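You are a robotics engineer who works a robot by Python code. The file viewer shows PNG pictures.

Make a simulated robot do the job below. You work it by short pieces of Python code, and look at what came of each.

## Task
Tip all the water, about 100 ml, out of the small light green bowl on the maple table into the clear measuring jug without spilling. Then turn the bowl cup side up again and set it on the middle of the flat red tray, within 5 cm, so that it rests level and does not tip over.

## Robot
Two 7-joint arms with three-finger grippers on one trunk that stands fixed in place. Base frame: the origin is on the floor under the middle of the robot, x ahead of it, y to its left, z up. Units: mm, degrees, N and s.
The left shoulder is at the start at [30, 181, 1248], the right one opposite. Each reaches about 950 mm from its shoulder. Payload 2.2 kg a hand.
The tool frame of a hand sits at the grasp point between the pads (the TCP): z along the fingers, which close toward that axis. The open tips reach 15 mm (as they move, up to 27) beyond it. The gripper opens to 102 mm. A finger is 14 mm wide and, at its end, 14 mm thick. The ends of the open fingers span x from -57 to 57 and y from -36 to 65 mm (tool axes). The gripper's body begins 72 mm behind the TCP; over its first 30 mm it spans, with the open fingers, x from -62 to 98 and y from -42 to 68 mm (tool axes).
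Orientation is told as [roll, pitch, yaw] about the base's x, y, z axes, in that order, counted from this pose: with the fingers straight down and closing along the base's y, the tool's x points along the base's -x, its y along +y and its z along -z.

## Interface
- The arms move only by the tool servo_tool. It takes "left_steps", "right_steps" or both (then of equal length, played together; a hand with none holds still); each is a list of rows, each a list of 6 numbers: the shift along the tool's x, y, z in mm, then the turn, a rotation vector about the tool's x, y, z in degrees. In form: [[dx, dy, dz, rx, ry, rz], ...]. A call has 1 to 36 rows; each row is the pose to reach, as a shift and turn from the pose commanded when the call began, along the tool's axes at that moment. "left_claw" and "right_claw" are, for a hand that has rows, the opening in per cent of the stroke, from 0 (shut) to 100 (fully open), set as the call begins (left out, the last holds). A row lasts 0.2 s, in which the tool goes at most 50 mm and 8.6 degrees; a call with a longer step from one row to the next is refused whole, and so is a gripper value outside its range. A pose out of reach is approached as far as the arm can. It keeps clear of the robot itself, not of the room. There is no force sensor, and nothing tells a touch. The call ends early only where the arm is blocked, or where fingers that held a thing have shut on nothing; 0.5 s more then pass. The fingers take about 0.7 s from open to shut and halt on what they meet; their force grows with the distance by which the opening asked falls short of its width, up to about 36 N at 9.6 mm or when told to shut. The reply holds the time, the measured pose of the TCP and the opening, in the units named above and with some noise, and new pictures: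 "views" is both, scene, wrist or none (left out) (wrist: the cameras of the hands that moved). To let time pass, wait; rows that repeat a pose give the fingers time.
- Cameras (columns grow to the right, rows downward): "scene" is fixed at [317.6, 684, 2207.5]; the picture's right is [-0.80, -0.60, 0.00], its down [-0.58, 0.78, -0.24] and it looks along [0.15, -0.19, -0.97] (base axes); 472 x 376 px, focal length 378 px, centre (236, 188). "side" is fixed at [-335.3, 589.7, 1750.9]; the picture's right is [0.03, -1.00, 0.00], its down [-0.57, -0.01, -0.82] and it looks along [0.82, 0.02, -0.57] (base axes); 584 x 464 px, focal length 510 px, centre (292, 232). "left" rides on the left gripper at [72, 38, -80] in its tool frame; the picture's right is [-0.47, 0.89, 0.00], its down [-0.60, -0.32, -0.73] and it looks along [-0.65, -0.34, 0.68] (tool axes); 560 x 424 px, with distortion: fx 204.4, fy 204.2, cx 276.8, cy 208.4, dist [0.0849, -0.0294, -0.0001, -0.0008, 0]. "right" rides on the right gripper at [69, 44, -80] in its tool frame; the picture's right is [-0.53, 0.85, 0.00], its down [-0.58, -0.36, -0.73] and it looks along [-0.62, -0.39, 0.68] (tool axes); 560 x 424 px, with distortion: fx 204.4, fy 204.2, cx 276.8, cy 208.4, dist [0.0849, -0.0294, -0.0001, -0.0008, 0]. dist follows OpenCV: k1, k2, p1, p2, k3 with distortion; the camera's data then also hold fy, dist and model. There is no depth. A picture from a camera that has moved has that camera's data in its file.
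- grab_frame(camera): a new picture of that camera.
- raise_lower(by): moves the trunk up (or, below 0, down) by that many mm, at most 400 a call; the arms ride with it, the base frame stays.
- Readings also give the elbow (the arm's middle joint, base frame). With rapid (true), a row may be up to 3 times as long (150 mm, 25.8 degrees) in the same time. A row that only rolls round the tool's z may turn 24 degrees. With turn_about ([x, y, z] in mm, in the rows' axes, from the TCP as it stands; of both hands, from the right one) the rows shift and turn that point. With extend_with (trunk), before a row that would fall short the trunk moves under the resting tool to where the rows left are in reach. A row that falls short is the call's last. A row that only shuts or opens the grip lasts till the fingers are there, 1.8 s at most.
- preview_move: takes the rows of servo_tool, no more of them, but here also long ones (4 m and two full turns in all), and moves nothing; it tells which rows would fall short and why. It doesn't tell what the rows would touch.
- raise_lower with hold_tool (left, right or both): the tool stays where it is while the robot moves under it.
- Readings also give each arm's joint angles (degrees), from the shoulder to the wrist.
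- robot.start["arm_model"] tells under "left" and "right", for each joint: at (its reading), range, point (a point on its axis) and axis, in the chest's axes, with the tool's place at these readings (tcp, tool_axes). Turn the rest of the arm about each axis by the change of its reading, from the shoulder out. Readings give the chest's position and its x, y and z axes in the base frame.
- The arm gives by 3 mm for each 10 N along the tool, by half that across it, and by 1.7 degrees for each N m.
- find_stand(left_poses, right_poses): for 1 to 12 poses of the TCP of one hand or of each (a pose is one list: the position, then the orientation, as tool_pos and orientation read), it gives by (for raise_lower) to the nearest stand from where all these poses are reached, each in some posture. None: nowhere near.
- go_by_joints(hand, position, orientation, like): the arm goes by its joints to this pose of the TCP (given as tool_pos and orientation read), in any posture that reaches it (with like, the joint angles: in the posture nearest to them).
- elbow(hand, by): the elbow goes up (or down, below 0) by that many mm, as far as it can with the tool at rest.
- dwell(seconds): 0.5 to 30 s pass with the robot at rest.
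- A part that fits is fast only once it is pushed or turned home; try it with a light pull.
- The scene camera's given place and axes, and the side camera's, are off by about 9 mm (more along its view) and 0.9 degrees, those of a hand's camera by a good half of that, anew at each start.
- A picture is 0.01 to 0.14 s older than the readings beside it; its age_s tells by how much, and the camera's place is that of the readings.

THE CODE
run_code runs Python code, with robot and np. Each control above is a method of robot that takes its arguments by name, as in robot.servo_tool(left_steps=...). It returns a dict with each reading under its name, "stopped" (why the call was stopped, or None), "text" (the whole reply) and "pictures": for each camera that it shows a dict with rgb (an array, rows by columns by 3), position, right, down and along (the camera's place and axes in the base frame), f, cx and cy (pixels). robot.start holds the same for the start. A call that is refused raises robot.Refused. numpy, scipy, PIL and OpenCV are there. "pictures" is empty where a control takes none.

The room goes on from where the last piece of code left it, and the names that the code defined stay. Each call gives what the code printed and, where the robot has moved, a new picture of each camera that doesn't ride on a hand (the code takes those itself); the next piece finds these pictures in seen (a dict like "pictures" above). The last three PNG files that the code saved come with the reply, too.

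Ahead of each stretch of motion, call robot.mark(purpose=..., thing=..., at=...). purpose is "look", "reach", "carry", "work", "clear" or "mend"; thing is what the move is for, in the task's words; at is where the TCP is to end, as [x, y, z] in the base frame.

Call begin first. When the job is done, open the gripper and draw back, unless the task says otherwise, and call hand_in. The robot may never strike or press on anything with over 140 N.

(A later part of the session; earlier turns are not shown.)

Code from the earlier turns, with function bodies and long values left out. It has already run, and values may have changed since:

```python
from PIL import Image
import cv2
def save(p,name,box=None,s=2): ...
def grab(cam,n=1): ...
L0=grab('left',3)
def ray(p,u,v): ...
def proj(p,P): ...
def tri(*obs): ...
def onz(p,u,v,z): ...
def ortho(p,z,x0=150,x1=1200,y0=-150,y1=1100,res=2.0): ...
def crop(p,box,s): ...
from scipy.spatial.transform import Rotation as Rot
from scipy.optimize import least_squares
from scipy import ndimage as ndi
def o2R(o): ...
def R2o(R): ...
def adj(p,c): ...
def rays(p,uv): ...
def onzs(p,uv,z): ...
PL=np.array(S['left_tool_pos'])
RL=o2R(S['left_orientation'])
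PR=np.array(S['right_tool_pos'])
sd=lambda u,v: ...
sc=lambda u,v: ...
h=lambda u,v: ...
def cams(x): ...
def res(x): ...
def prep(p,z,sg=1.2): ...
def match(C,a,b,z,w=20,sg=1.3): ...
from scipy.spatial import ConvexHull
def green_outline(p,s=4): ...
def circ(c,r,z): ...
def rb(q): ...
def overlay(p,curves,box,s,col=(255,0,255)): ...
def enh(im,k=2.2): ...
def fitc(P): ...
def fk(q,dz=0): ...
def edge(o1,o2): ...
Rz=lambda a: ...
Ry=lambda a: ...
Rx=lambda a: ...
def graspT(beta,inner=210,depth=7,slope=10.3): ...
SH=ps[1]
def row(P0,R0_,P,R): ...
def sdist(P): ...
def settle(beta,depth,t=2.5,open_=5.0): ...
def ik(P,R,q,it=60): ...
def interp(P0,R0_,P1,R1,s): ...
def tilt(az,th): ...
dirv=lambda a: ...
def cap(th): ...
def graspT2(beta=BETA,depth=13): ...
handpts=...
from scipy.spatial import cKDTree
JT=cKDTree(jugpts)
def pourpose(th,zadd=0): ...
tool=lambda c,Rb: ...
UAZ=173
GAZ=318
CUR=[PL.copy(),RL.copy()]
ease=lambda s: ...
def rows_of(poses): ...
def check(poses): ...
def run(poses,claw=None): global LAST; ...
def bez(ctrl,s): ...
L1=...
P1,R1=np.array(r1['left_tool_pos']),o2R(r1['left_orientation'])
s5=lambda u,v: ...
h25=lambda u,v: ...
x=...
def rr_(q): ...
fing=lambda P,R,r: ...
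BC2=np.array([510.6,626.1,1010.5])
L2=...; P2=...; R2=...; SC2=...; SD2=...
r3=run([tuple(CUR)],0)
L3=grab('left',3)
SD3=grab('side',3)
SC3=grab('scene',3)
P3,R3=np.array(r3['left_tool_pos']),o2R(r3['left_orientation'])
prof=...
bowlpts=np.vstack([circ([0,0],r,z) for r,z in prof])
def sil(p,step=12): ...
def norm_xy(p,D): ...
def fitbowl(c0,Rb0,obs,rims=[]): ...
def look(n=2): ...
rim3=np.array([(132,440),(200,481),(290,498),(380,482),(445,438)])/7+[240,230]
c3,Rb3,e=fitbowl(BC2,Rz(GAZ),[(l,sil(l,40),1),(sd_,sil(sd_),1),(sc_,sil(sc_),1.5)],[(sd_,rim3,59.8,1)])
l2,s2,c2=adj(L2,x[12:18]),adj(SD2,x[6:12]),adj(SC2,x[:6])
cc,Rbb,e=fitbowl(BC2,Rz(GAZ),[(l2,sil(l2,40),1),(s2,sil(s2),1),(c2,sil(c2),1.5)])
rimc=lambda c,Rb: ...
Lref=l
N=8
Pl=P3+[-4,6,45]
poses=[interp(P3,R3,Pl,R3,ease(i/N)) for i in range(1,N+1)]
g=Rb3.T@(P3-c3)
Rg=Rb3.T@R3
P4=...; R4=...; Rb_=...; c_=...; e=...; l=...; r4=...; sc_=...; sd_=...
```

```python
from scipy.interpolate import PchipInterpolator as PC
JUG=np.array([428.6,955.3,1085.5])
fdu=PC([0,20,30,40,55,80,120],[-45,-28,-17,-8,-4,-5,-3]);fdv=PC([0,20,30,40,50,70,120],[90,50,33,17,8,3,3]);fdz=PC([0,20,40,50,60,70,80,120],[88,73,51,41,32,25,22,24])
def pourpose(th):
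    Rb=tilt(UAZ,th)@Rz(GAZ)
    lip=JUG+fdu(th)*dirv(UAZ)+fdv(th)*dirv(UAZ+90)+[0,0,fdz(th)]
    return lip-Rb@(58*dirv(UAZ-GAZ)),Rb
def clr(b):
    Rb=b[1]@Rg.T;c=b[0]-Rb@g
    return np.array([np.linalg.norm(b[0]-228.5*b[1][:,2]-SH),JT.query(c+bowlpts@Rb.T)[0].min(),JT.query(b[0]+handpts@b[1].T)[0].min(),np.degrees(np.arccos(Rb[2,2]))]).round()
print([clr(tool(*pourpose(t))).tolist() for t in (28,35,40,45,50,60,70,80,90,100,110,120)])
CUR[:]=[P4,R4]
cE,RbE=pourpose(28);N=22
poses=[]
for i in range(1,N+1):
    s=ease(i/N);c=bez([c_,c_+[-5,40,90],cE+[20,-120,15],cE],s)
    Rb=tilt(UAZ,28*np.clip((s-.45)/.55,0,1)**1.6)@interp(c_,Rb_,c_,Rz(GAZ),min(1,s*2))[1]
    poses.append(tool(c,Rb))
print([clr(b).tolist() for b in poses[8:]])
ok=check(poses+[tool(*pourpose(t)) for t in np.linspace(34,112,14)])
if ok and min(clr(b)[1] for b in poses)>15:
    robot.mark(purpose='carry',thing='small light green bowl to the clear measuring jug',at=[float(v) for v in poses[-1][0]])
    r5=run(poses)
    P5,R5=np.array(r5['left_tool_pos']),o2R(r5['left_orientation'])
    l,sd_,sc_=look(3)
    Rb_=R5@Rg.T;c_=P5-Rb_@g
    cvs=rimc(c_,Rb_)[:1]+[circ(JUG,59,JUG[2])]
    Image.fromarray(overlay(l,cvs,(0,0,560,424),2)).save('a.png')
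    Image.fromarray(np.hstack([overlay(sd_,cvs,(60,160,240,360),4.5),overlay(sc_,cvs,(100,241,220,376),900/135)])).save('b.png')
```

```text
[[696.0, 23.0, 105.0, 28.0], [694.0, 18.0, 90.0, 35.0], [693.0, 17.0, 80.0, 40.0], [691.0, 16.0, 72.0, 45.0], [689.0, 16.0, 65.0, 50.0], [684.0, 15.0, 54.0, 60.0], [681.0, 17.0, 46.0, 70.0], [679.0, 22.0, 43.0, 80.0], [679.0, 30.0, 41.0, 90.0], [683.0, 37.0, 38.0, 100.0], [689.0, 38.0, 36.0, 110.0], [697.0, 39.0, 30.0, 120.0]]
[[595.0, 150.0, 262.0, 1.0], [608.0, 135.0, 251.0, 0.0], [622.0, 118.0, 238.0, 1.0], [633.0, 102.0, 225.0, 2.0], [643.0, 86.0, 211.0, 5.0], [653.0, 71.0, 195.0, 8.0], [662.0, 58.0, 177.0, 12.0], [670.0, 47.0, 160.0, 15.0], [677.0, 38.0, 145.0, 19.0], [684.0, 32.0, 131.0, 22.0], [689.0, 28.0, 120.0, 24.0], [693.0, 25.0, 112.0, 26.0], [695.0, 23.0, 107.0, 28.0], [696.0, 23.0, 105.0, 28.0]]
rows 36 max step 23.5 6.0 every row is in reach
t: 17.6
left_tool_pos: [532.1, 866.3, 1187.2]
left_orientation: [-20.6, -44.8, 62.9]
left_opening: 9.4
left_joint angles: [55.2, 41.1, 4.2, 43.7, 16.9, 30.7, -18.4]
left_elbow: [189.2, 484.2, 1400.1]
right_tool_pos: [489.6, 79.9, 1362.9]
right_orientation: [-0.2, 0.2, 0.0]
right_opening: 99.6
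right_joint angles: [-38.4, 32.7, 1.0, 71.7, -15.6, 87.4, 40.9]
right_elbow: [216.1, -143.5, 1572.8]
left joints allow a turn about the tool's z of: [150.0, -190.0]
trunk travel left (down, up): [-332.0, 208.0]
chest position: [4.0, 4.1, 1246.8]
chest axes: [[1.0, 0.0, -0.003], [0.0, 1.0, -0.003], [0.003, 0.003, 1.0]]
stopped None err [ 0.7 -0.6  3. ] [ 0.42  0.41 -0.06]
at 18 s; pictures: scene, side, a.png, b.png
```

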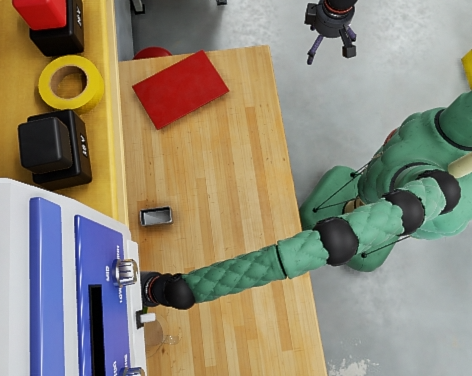

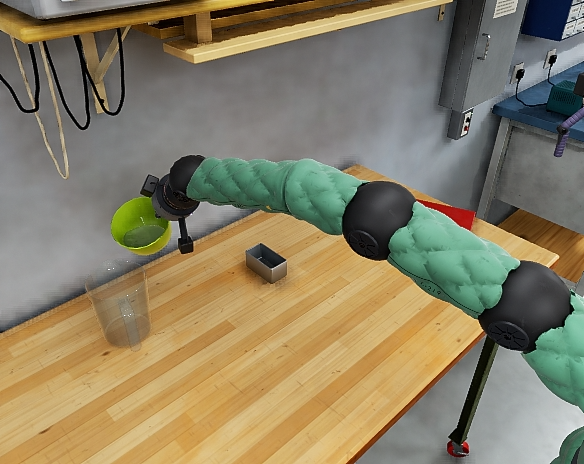

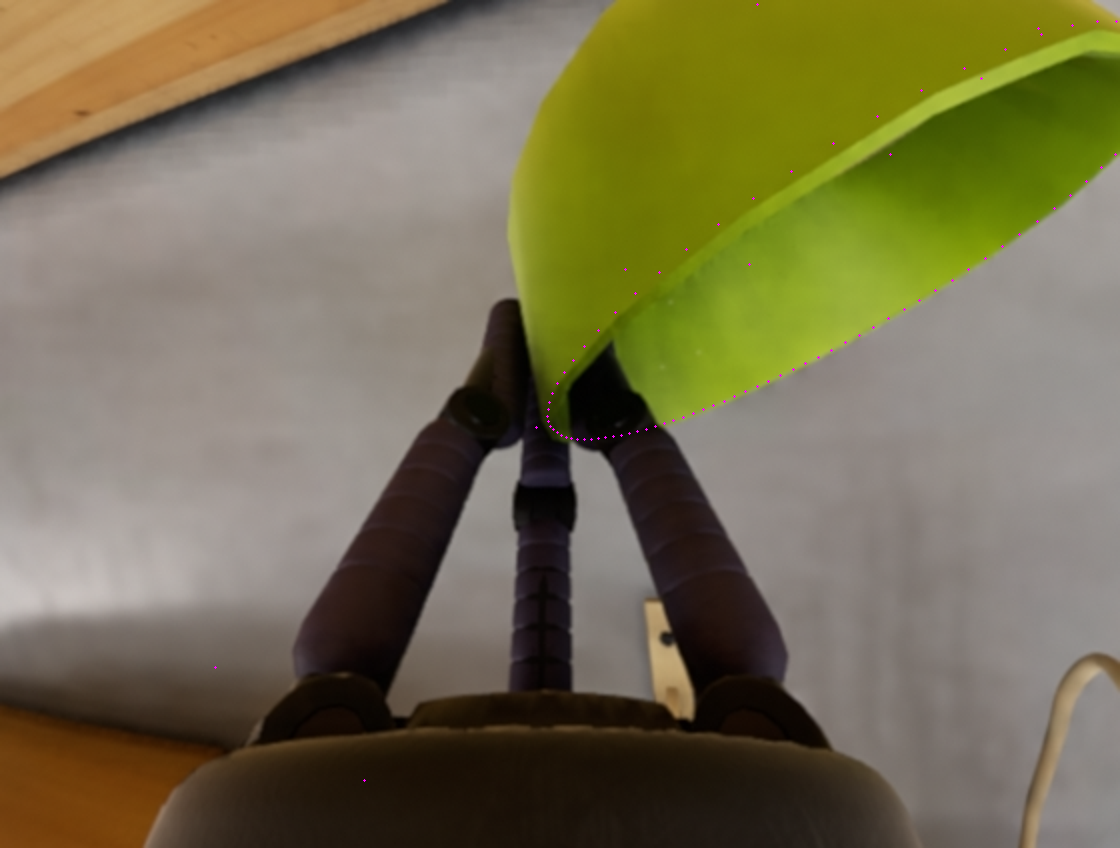

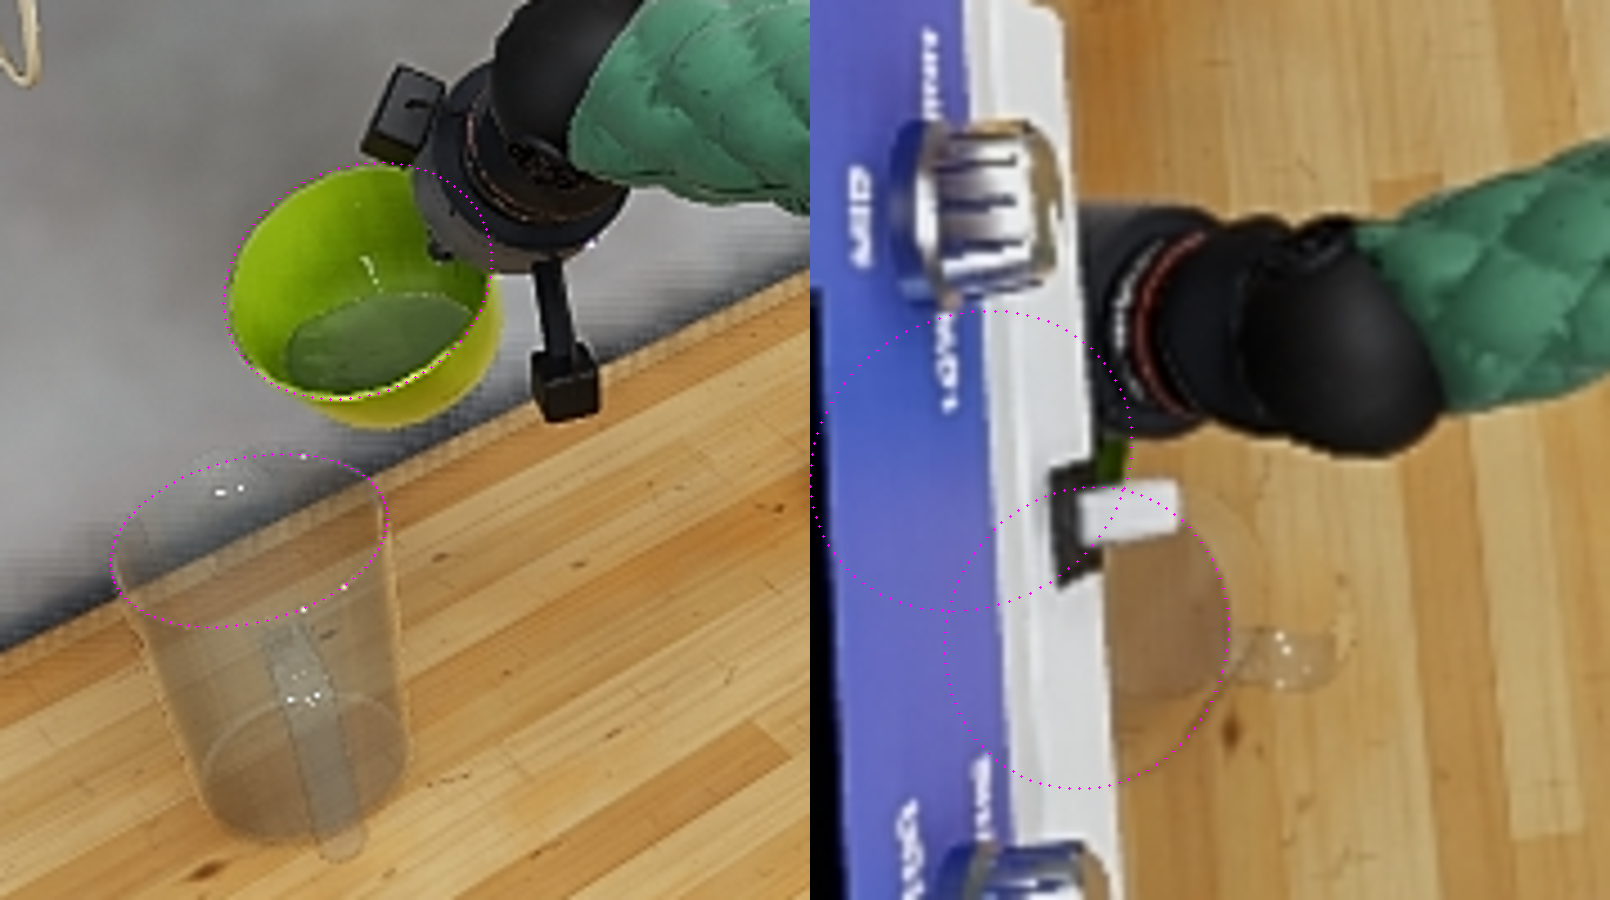

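```python
CUR[:]=[P5,R5]
from scipy.interpolate import CubicHermiteSpline as CH
fth=CH([0,8,26,36],[28,43,80,108],[0,2.1,2.8,0])
poses=[tool(*pourpose(float(fth(i)))) for i in range(1,37)]
# blend the small present offset away
off=P5-tool(*pourpose(28))[0]
poses=[(P+off*max(0,1-(i+1)/6),R) for i,(P,R) in enumerate(poses)]
if check(poses):
    robot.mark(purpose='work',thing='tip the water from the bowl into the clear measuring jug',at=[float(v) for v in poses[-1][0]])
    r6=run(poses)
    P6,R6=np.array(r6['left_tool_pos']),o2R(r6['left_orientation'])
    l,sd_,sc_=look(1)
    Rb_=R6@Rg.T;c_=P6-Rb_@g
    save(l,'a.png',s=2)
    Image.fromarray(np.hstack([crop(sd_,(40,190,220,390),4.5),crop(sc_,(100,241,220,376),900/135)])).save('b.png')
```

```text
rows 36 max step 6.6 3.7 every row is in reach
t: 26.0
left_tool_pos: [409.9, 915.1, 1205.6]
left_orientation: [-118.3, -20.5, 127.2]
left_opening: 9.2
left_joint angles: [73.3, 48.8, 28.2, 26.0, 132.3, 72.2, -74.7]
left_elbow: [126.0, 523.5, 1258.5]
right_tool_pos: [489.4, 79.8, 1362.9]
right_orientation: [-0.2, 0.2, 0.0]
right_opening: 99.6
right_joint angles: [-38.3, 32.8, 1.0, 71.7, -15.6, 87.4, 40.8]
right_elbow: [215.7, -144.6, 1571.0]
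left joints allow a turn about the tool's z of: [100.0, -250.0]
trunk travel left (down, up): [-332.0, 208.0]
chest position: [4.0, 3.0, 1246.7]
chest axes: [[1.0, 0.0, -0.0024], [0.0, 1.0, -0.003], [0.0024, 0.003, 1.0]]
stopped None err [-0.5 -0.2 -0.8] [-0.08 -0.46 -0.01]
at 26 s; pictures: scene, side, a.png, b.png
```

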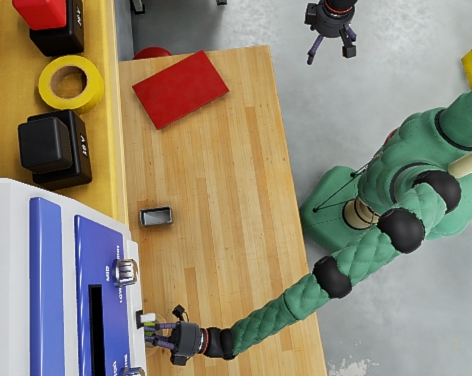

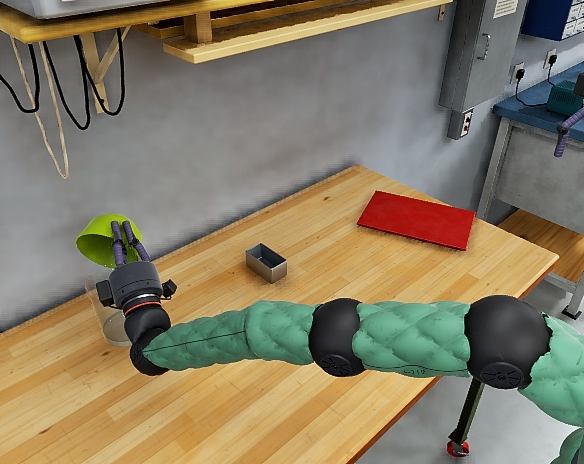

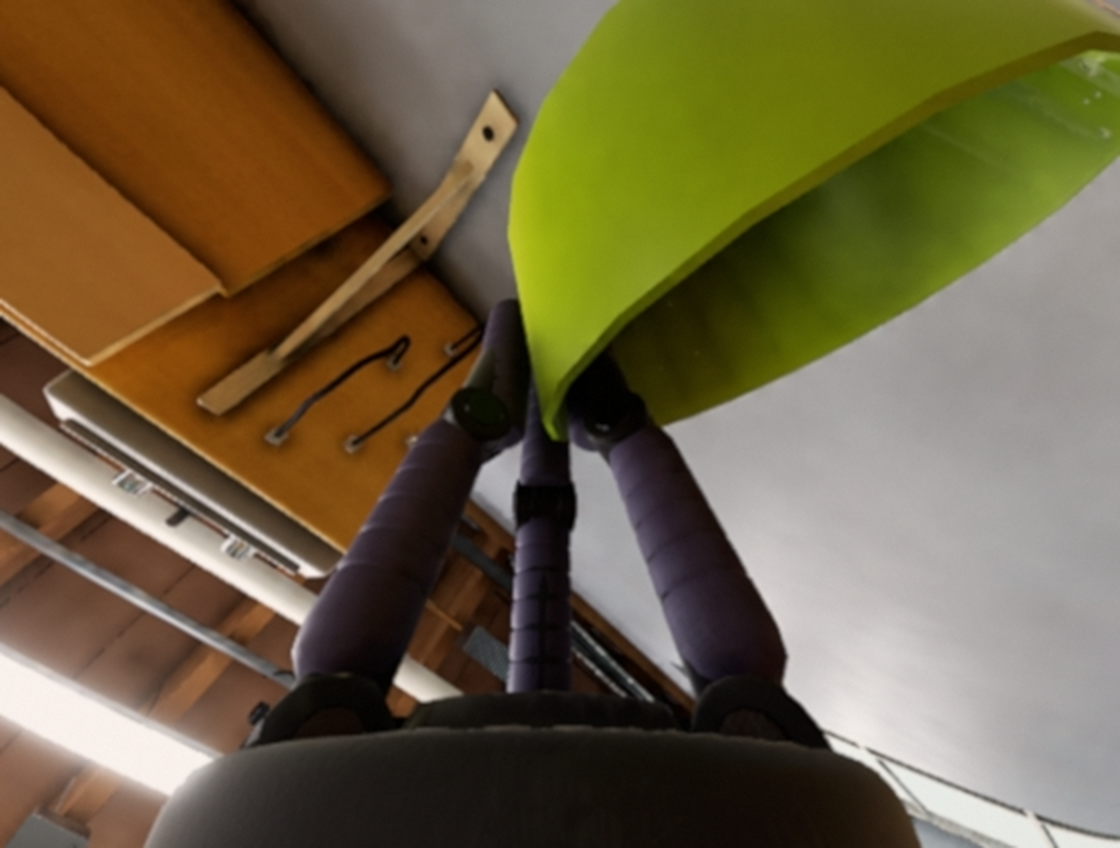

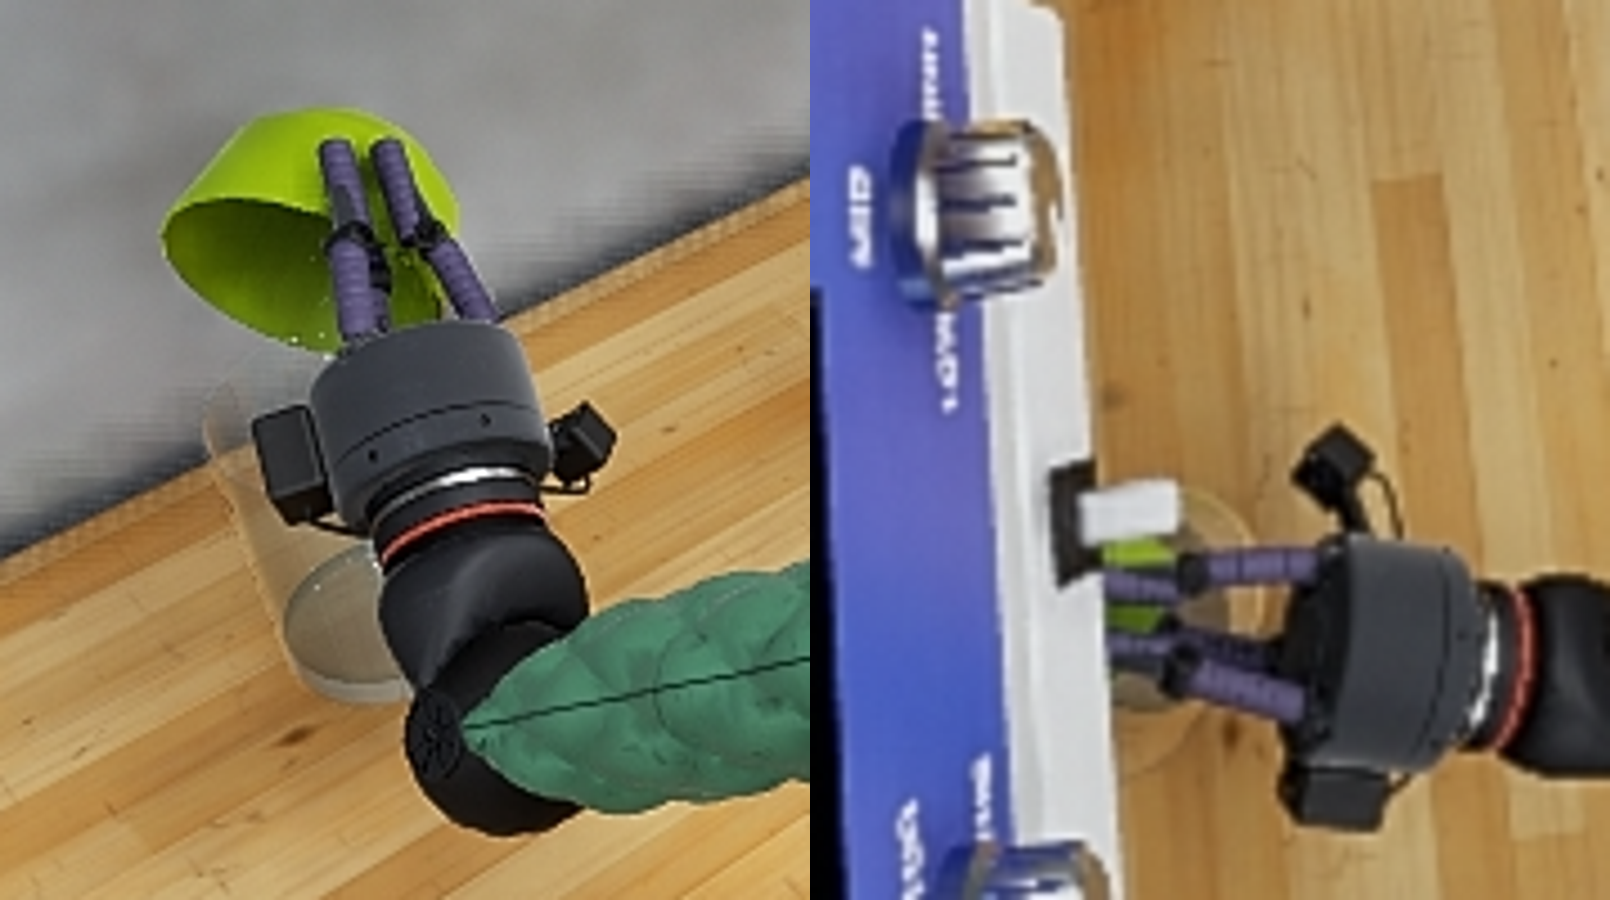

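```python
l6=l
robot.dwell(seconds=1.5)
l,sd_,sc_=look(2)
Image.fromarray(np.hstack([crop(l6,(420,0,560,130),5),crop(l,(420,0,560,130),5)])).save('a.png')
Image.fromarray(crop(sd_,(60,200,200,370),6)).save('b.png')
```

```text
at 27 s; pictures: scene, side, a.png, b.png
```

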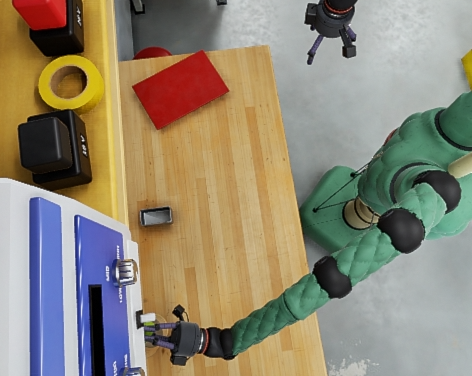

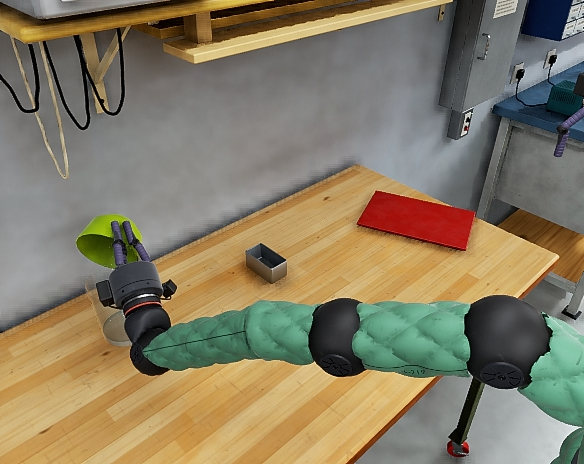

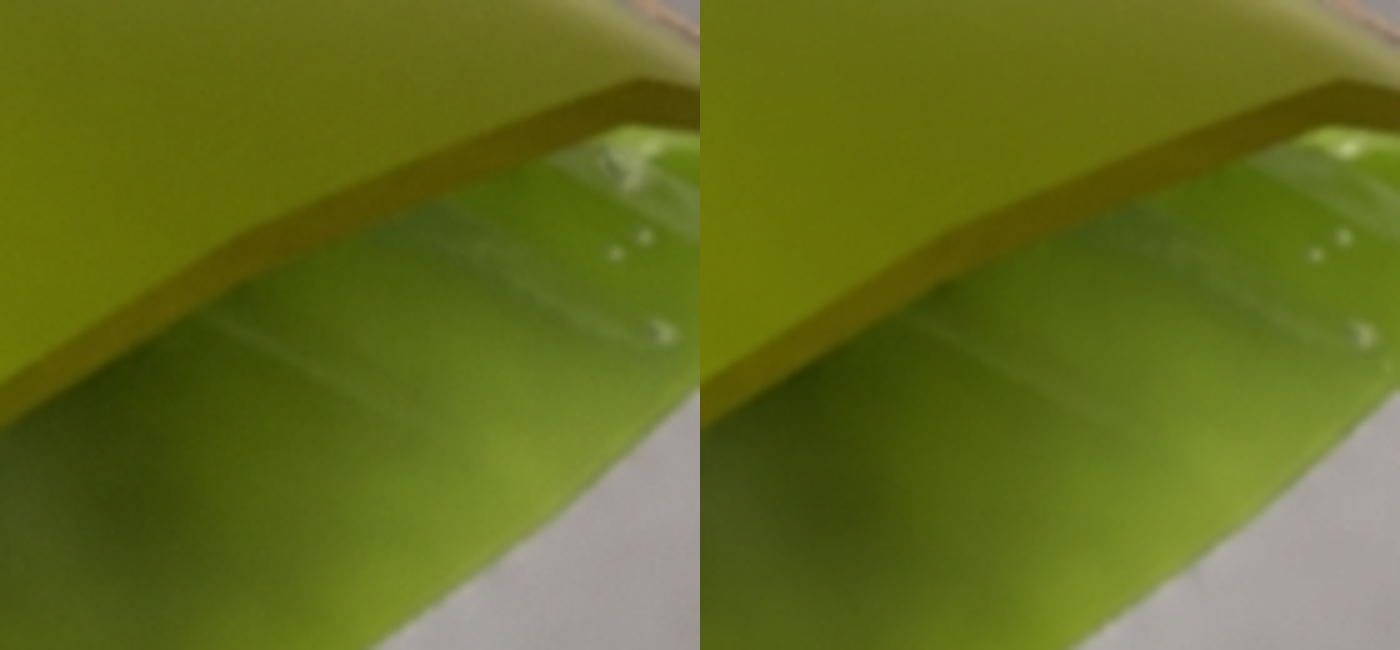

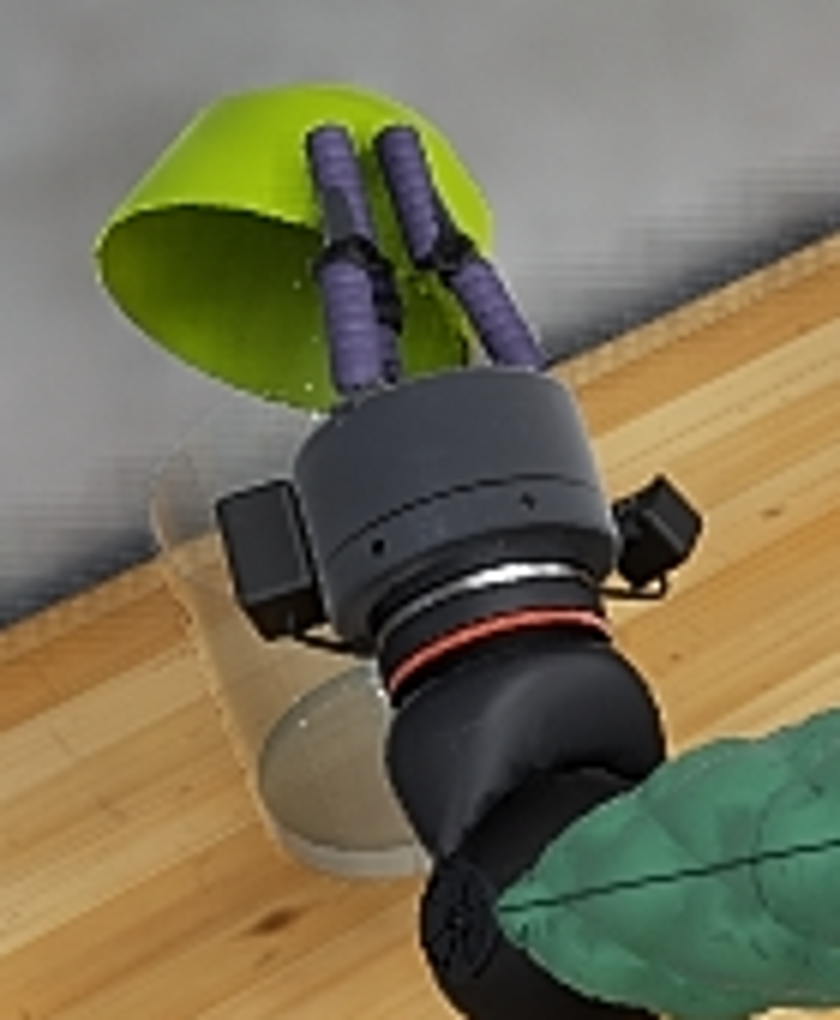

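```python
w=np.array([(258,775),(275,820),(320,843),(380,850),(290,705),(350,670)])/6+[60,200]
for z in (950,954,958,962): print(z,np.linalg.norm(onzs(sd_,w,z)[:,:2]-JUG[:2],axis=1).round(1))
# hand camera in the tool frame (mean over the readings)
def intool(p,P,R): return dict(p,position=R.T@(p['position']-P),right=R.T@p['right'],down=R.T@p['down'],along=R.T@p['along'])
cs=[intool(adj(p,x[12:18]),P,R) for p,P,R in[(L0,PL,RL),(L1,P1,R1),(L2,P2,R2),(L3,P3,R3)]]+[intool(l,P6,R6)]
print([c['position'].round(1) for c in cs])
CT=dict(cs[0],**{k:np.mean([c[k] for c in cs],0) for k in('position','right','down','along')})
def at(P,R,rgb): return dict(CT,rgb=rgb,position=P+R@CT['position'],right=R@CT['right'],down=R@CT['down'],along=R@CT['along'])
f3=lambda a:np.array(a,float)/3+[100,0]
silA=f3([(548,3),(492,118),(462,250),(470,335),(495,440),(520,545),(600,644),(800,580),(950,512),(1100,418),(1250,320),(1375,218)]);rimA=f3([(600,488),(690,385),(785,287),(940,165),(1105,45),(1175,3)])
silB=f3([(622,3),(512,155),(468,272),(461,350),(480,455),(500,555),(700,637),(850,582),(1000,505),(1150,412),(1290,312),(1375,230)]);rimB=f3([(640,468),(720,397),(812,325),(950,238),(1100,143),(1220,92),(1345,46)])
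pa=at(P2,R2,L2['rgb'])
cA,RA,e=fitbowl(BC2,Rz(GAZ),[(pa,silA,1)],[(pa,rimA,59.5,1)]);print('on table',cA.round(1),RA[:,2].round(3),e)
cB,RB,e=fitbowl(c3,Rb3,[(pa,silB,1)],[(pa,rimB,59.5,1)]);print('gripped',cB.round(1),RB[:,2].round(3),e)
im=crop(l,(100,0,560,300),3).copy()
for u,v in np.vstack([silB,rimB]): cv2.circle(im,(int((u-100)*3),int(v*3)),3,(255,0,255),-1)
Image.fromarray(im).save('a.png')
Image.fromarray(np.vstack([crop(sd_,(350,180,490,260),10),crop(L1,(0,230,140,315),10)])).save('b.png')
```

```text
950 [51.2 47.2 42.7 41.  57.8 58. ]
954 [49.9 48.  45.3 44.8 54.1 53.6]
958 [48.9 49.1 48.1 48.6 50.5 49.1]
962 [48.2 50.6 51.  52.5 47.2 44.7]
[array([ 66.4,  37.9, -83.5]), array([ 67.4,  34.6, -82.3]), array([ 65.2,  34.4, -82. ]), array([ 67.5,  35.7, -82.9]), array([ 67.3,  37.2, -82.7])]
on table [ 506.7  625.5 1011.3] [-0.001 -0.     1.   ] 0.2086581143079101
gripped [ 517.7  626.5 1013.1] [ 0.005 -0.031  1.   ] 0.43370336441120116
at 27 s; pictures: a.png, b.png
```

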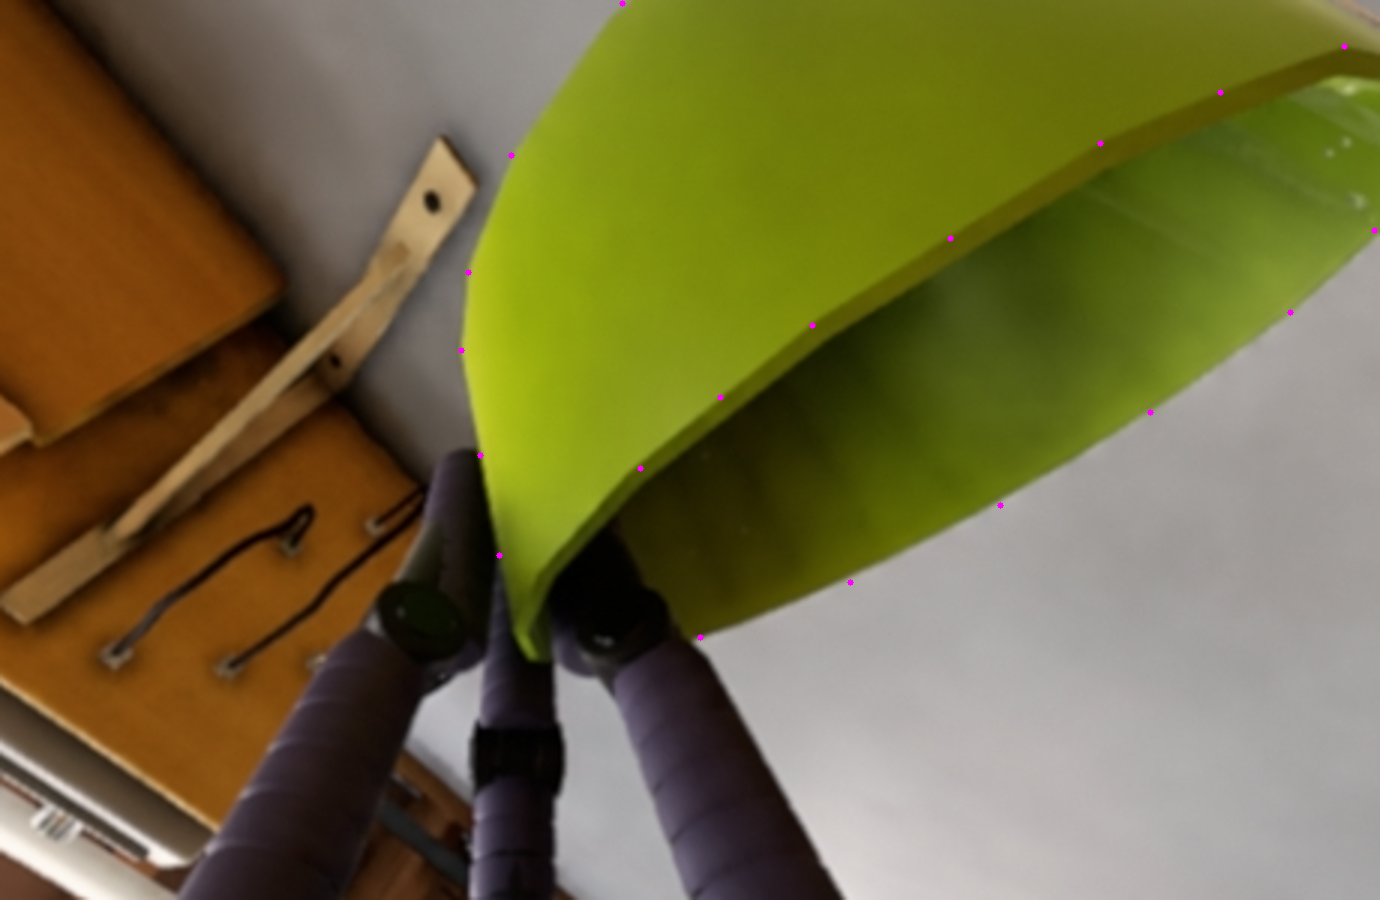

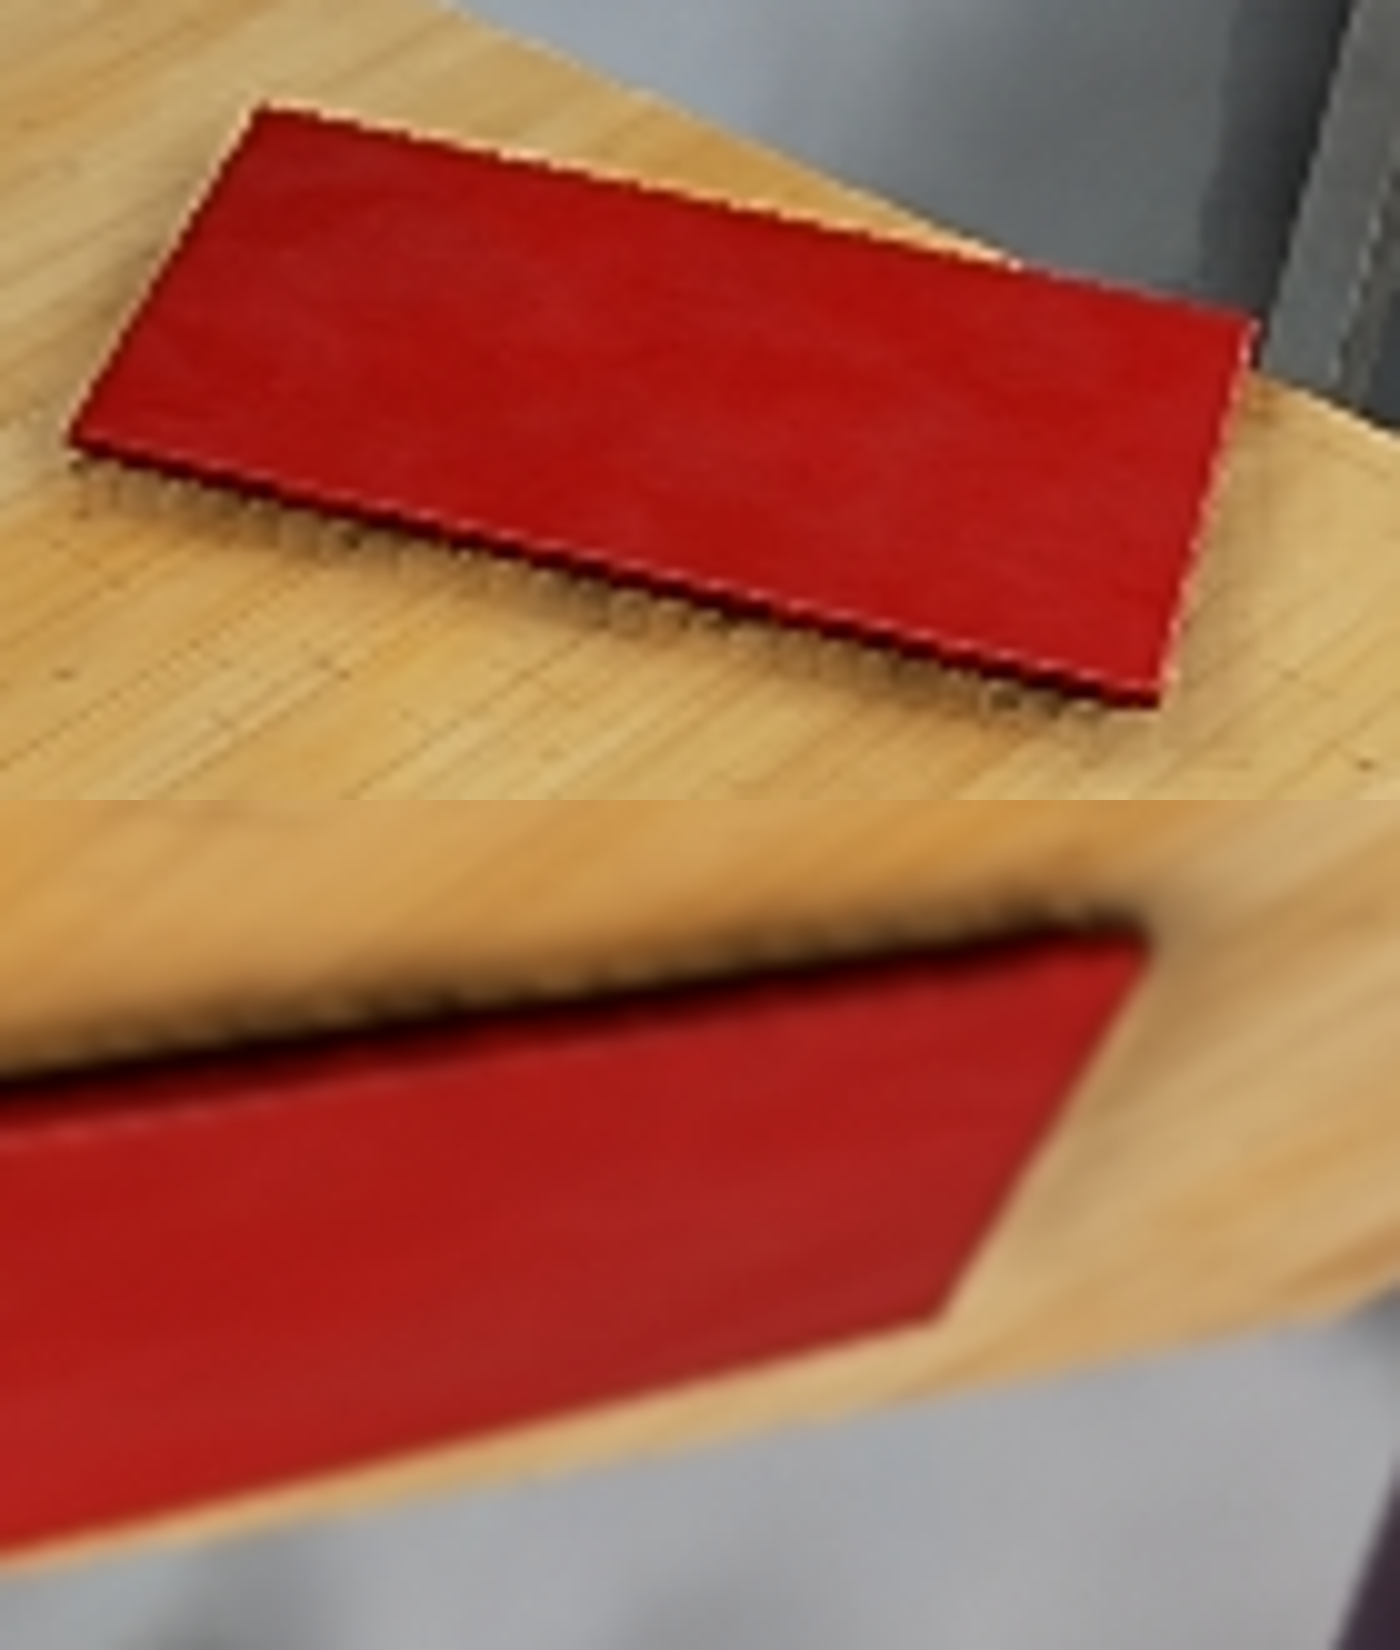

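```python
TR=np.array([884.5,256.8])
g2=RB.T@(P2-(cB+[2,1,0]));Rg2=RB.T@R2
wv=g2-228.5*Rg2[:,2];aw=np.degrees(np.arctan2(wv[1],wv[0]));PAZ=185-aw;print(g2,wv,PAZ)
cH=np.r_[TR,1011.3+10+28]
PH,RH=cH+Rz(PAZ)@g2,Rz(PAZ)@Rg2
CUR[:]=[P6,R6]
dense=[]
for th in np.linspace(108,30,80):
    P,R=tool(*pourpose(th));dense.append((P+[0,0,10*ease((108-th)/50)],R))
Pa,Ra=dense[-1];tg=Pa-dense[-2][0];tg/=np.linalg.norm(tg)
for s in np.linspace(0,1,201)[1:]:
    P=bez([Pa,Pa+tg*70,[690,600,1150],PH+[-10,50,90],PH],s)
    th=30*max(0,1-s/.4)**2
    Rl=interp(P,Rz(GAZ)@Rg,P,RH,ease(s))[1]
    dense.append((P,tilt(UAZ,th)@Rl))
m=np.r_[0,np.cumsum([((np.linalg.norm(a[0]-b[0])/50)**4+(np.degrees(Rot.from_matrix(a[1].T@b[1]).magnitude())/8.6)**4)**.25 for a,b in zip(dense[:-1],dense[1:])])]
v=np.minimum(1,np.minimum((np.arange(36)+.5)/3.5,(35.5-np.arange(36))/5.5));sm=np.cumsum(v)/v.sum()*m[-1];print(m[-1],v.sum())
poses=[]
for s in sm:
    k=min(np.interp(s,m,np.arange(len(m))),len(m)-1-1e-9);i=int(k);poses.append(interp(*dense[i],*dense[i+1],k-i))
print([clr(b).tolist() for b in poses])
# clearance to the resting right hand
q=np.array(r4['left_joint angles'])
for s in np.linspace(.05,1,20): q,e=ik(*interp(P4,R4,PH-[0,0,0],RH,s),q,30)
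pp=fk(q)[2];arm=np.vstack([np.linspace(pp[i],pp[i+1],20) for i in range(1,6)])
rh=np.vstack([PR+[0,70,z] for z in(-15,10,40)]+[PR+[-69,62,85]])
print(q.round(),e,'arm axis to right hand',cKDTree(arm).query(rh)[0].round())
print(check(poses))
```

```text
[ 53.71398793  -7.9339451  -14.63156284] [  83.95455007 -127.4449482   177.76094881] 241.62504614049357
25.998797650658595 31.558441558441558
[[687.0, 38.0, 36.0, 107.0], [685.0, 38.0, 37.0, 104.0], [682.0, 37.0, 39.0, 99.0], [680.0, 33.0, 42.0, 92.0], [678.0, 30.0, 44.0, 85.0], [679.0, 27.0, 47.0, 78.0], [680.0, 25.0, 51.0, 71.0], [683.0, 25.0, 57.0, 64.0], [686.0, 25.0, 65.0, 56.0], [690.0, 26.0, 74.0, 49.0], [693.0, 26.0, 84.0, 42.0], [695.0, 28.0, 97.0, 35.0], [697.0, 32.0, 112.0, 28.0], [700.0, 39.0, 127.0, 21.0], [701.0, 51.0, 146.0, 15.0], [698.0, 70.0, 167.0, 9.0], [693.0, 97.0, 189.0, 5.0], [686.0, 128.0, 212.0, 3.0], [679.0, 163.0, 236.0, 1.0], [672.0, 199.0, 260.0, 0.0], [665.0, 237.0, 285.0, 0.0], [659.0, 275.0, 311.0, 0.0], [655.0, 314.0, 338.0, 0.0], [653.0, 352.0, 366.0, 0.0], [652.0, 392.0, 395.0, 0.0], [654.0, 432.0, 426.0, 1.0], [657.0, 472.0, 458.0, 1.0], [662.0, 513.0, 490.0, 1.0], [668.0, 554.0, 523.0, 1.0], [676.0, 594.0, 557.0, 1.0], [685.0, 635.0, 591.0, 1.0], [693.0, 667.0, 619.0, 1.0], [699.0, 691.0, 640.0, 1.0], [703.0, 706.0, 653.0, 1.0], [705.0, 713.0, 660.0, 1.0], [705.0, 715.0, 662.0, 1.0]]
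[  5.  73.  -4.  41. -11.  38. -34.] 0.002293710998865873 arm axis to right hand [107. 117. 135. 167.]
rows 36 max step 40.6 7.1 every row is in reach
True
at 27 s; pictures: scene, side
```

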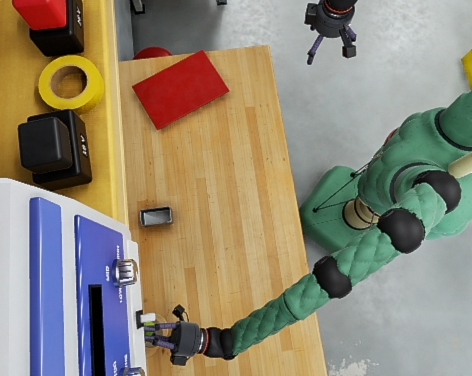

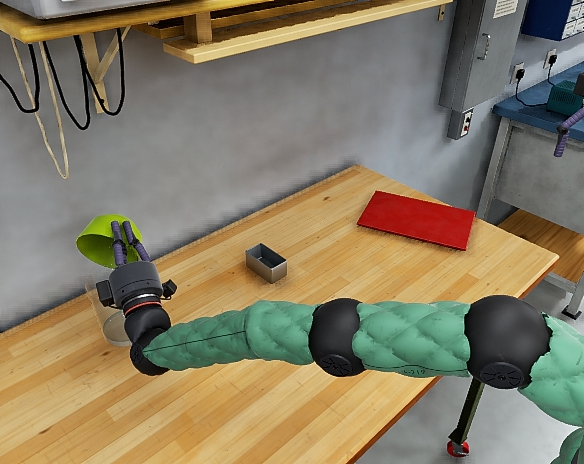

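```python
bp=[(P-R@Rg.T@g)+bowlpts@(R@Rg.T).T for P,R in poses]
nmax=max((b@np.array([.705,.709,0])).max() for b in bp);print('wall gap',1149-nmax,[round(b[:,2].min()) for b in bp[12:]])
if 1149-nmax>30:
    robot.mark(purpose='carry',thing='small light green bowl, cup side up, to the middle of the flat red tray',at=[float(v) for v in PH-[0,0,28]])
    r7=run(poses)
    P7,R7=np.array(r7['left_tool_pos']),o2R(r7['left_orientation'])
    l,sd_,sc_=look(3);rt=adj(grab('right',3),x[18:24])
    Rb_=R7@Rg2.T;c_=P7-Rb_@g2;print(c_,Rb_[:,2])
    TC=x[25:].reshape(-1,3)[:4];tcv=[np.linspace(TC[i],TC[(i+1)%4],30) for i in range(4)]
    Image.fromarray(overlay(l,tcv,(0,0,560,424),2.5)).save('a.png')
    Image.fromarray(np.hstack([overlay(sd_,rimc(c_,Rb_)[:1],(350,150,490,270),6),overlay(sc_,rimc(c_,Rb_)[:1],(120,30,240,150),6)])).save('b.png')
    save(rt,'c.png',(280,40,560,240),4)
```

```text
wall gap 83.4964666010519 [1112, 1114, 1116, 1117, 1116, 1114, 1111, 1107, 1102, 1097, 1092, 1086, 1080, 1074, 1067, 1060, 1051, 1041, 1028, 1015, 1002, 990, 982, 978]
t: 35.5
left_tool_pos: [852.1, 211.6, 1034.9]
left_orientation: [9.6, -31.1, -32.3]
left_opening: 9.2
left_joint angles: [5.0, 68.3, 4.8, 37.0, -11.2, 37.9, -33.6]
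left_elbow: [391.3, 239.5, 1321.7]
right_tool_pos: [488.0, 80.8, 1361.6]
right_orientation: [-0.2, 0.2, 0.0]
right_opening: 99.6
right_joint angles: [-38.7, 32.8, 1.0, 71.7, -15.6, 87.3, 41.2]
right_elbow: [213.8, -141.3, 1574.1]
left joints allow a turn about the tool's z of: [130.0, -200.0]
trunk travel left (down, up): [-332.0, 208.0]
chest position: [5.3, 1.0, 1246.3]
chest axes: [[1.0, 0.0, -0.004], [0.0, 1.0, -0.001], [0.004, 0.001, 1.0]]
stopped None err [ 0.1 -1.7  0.2] [0.01 0.25 0.08]
[ 884.60805659  255.13404757 1049.39950254] [ 4.34927045e-03 -2.11066264e-04  9.99990520e-01]
at 36 s; pictures: scene, side, a.png, b.png, c.png
```

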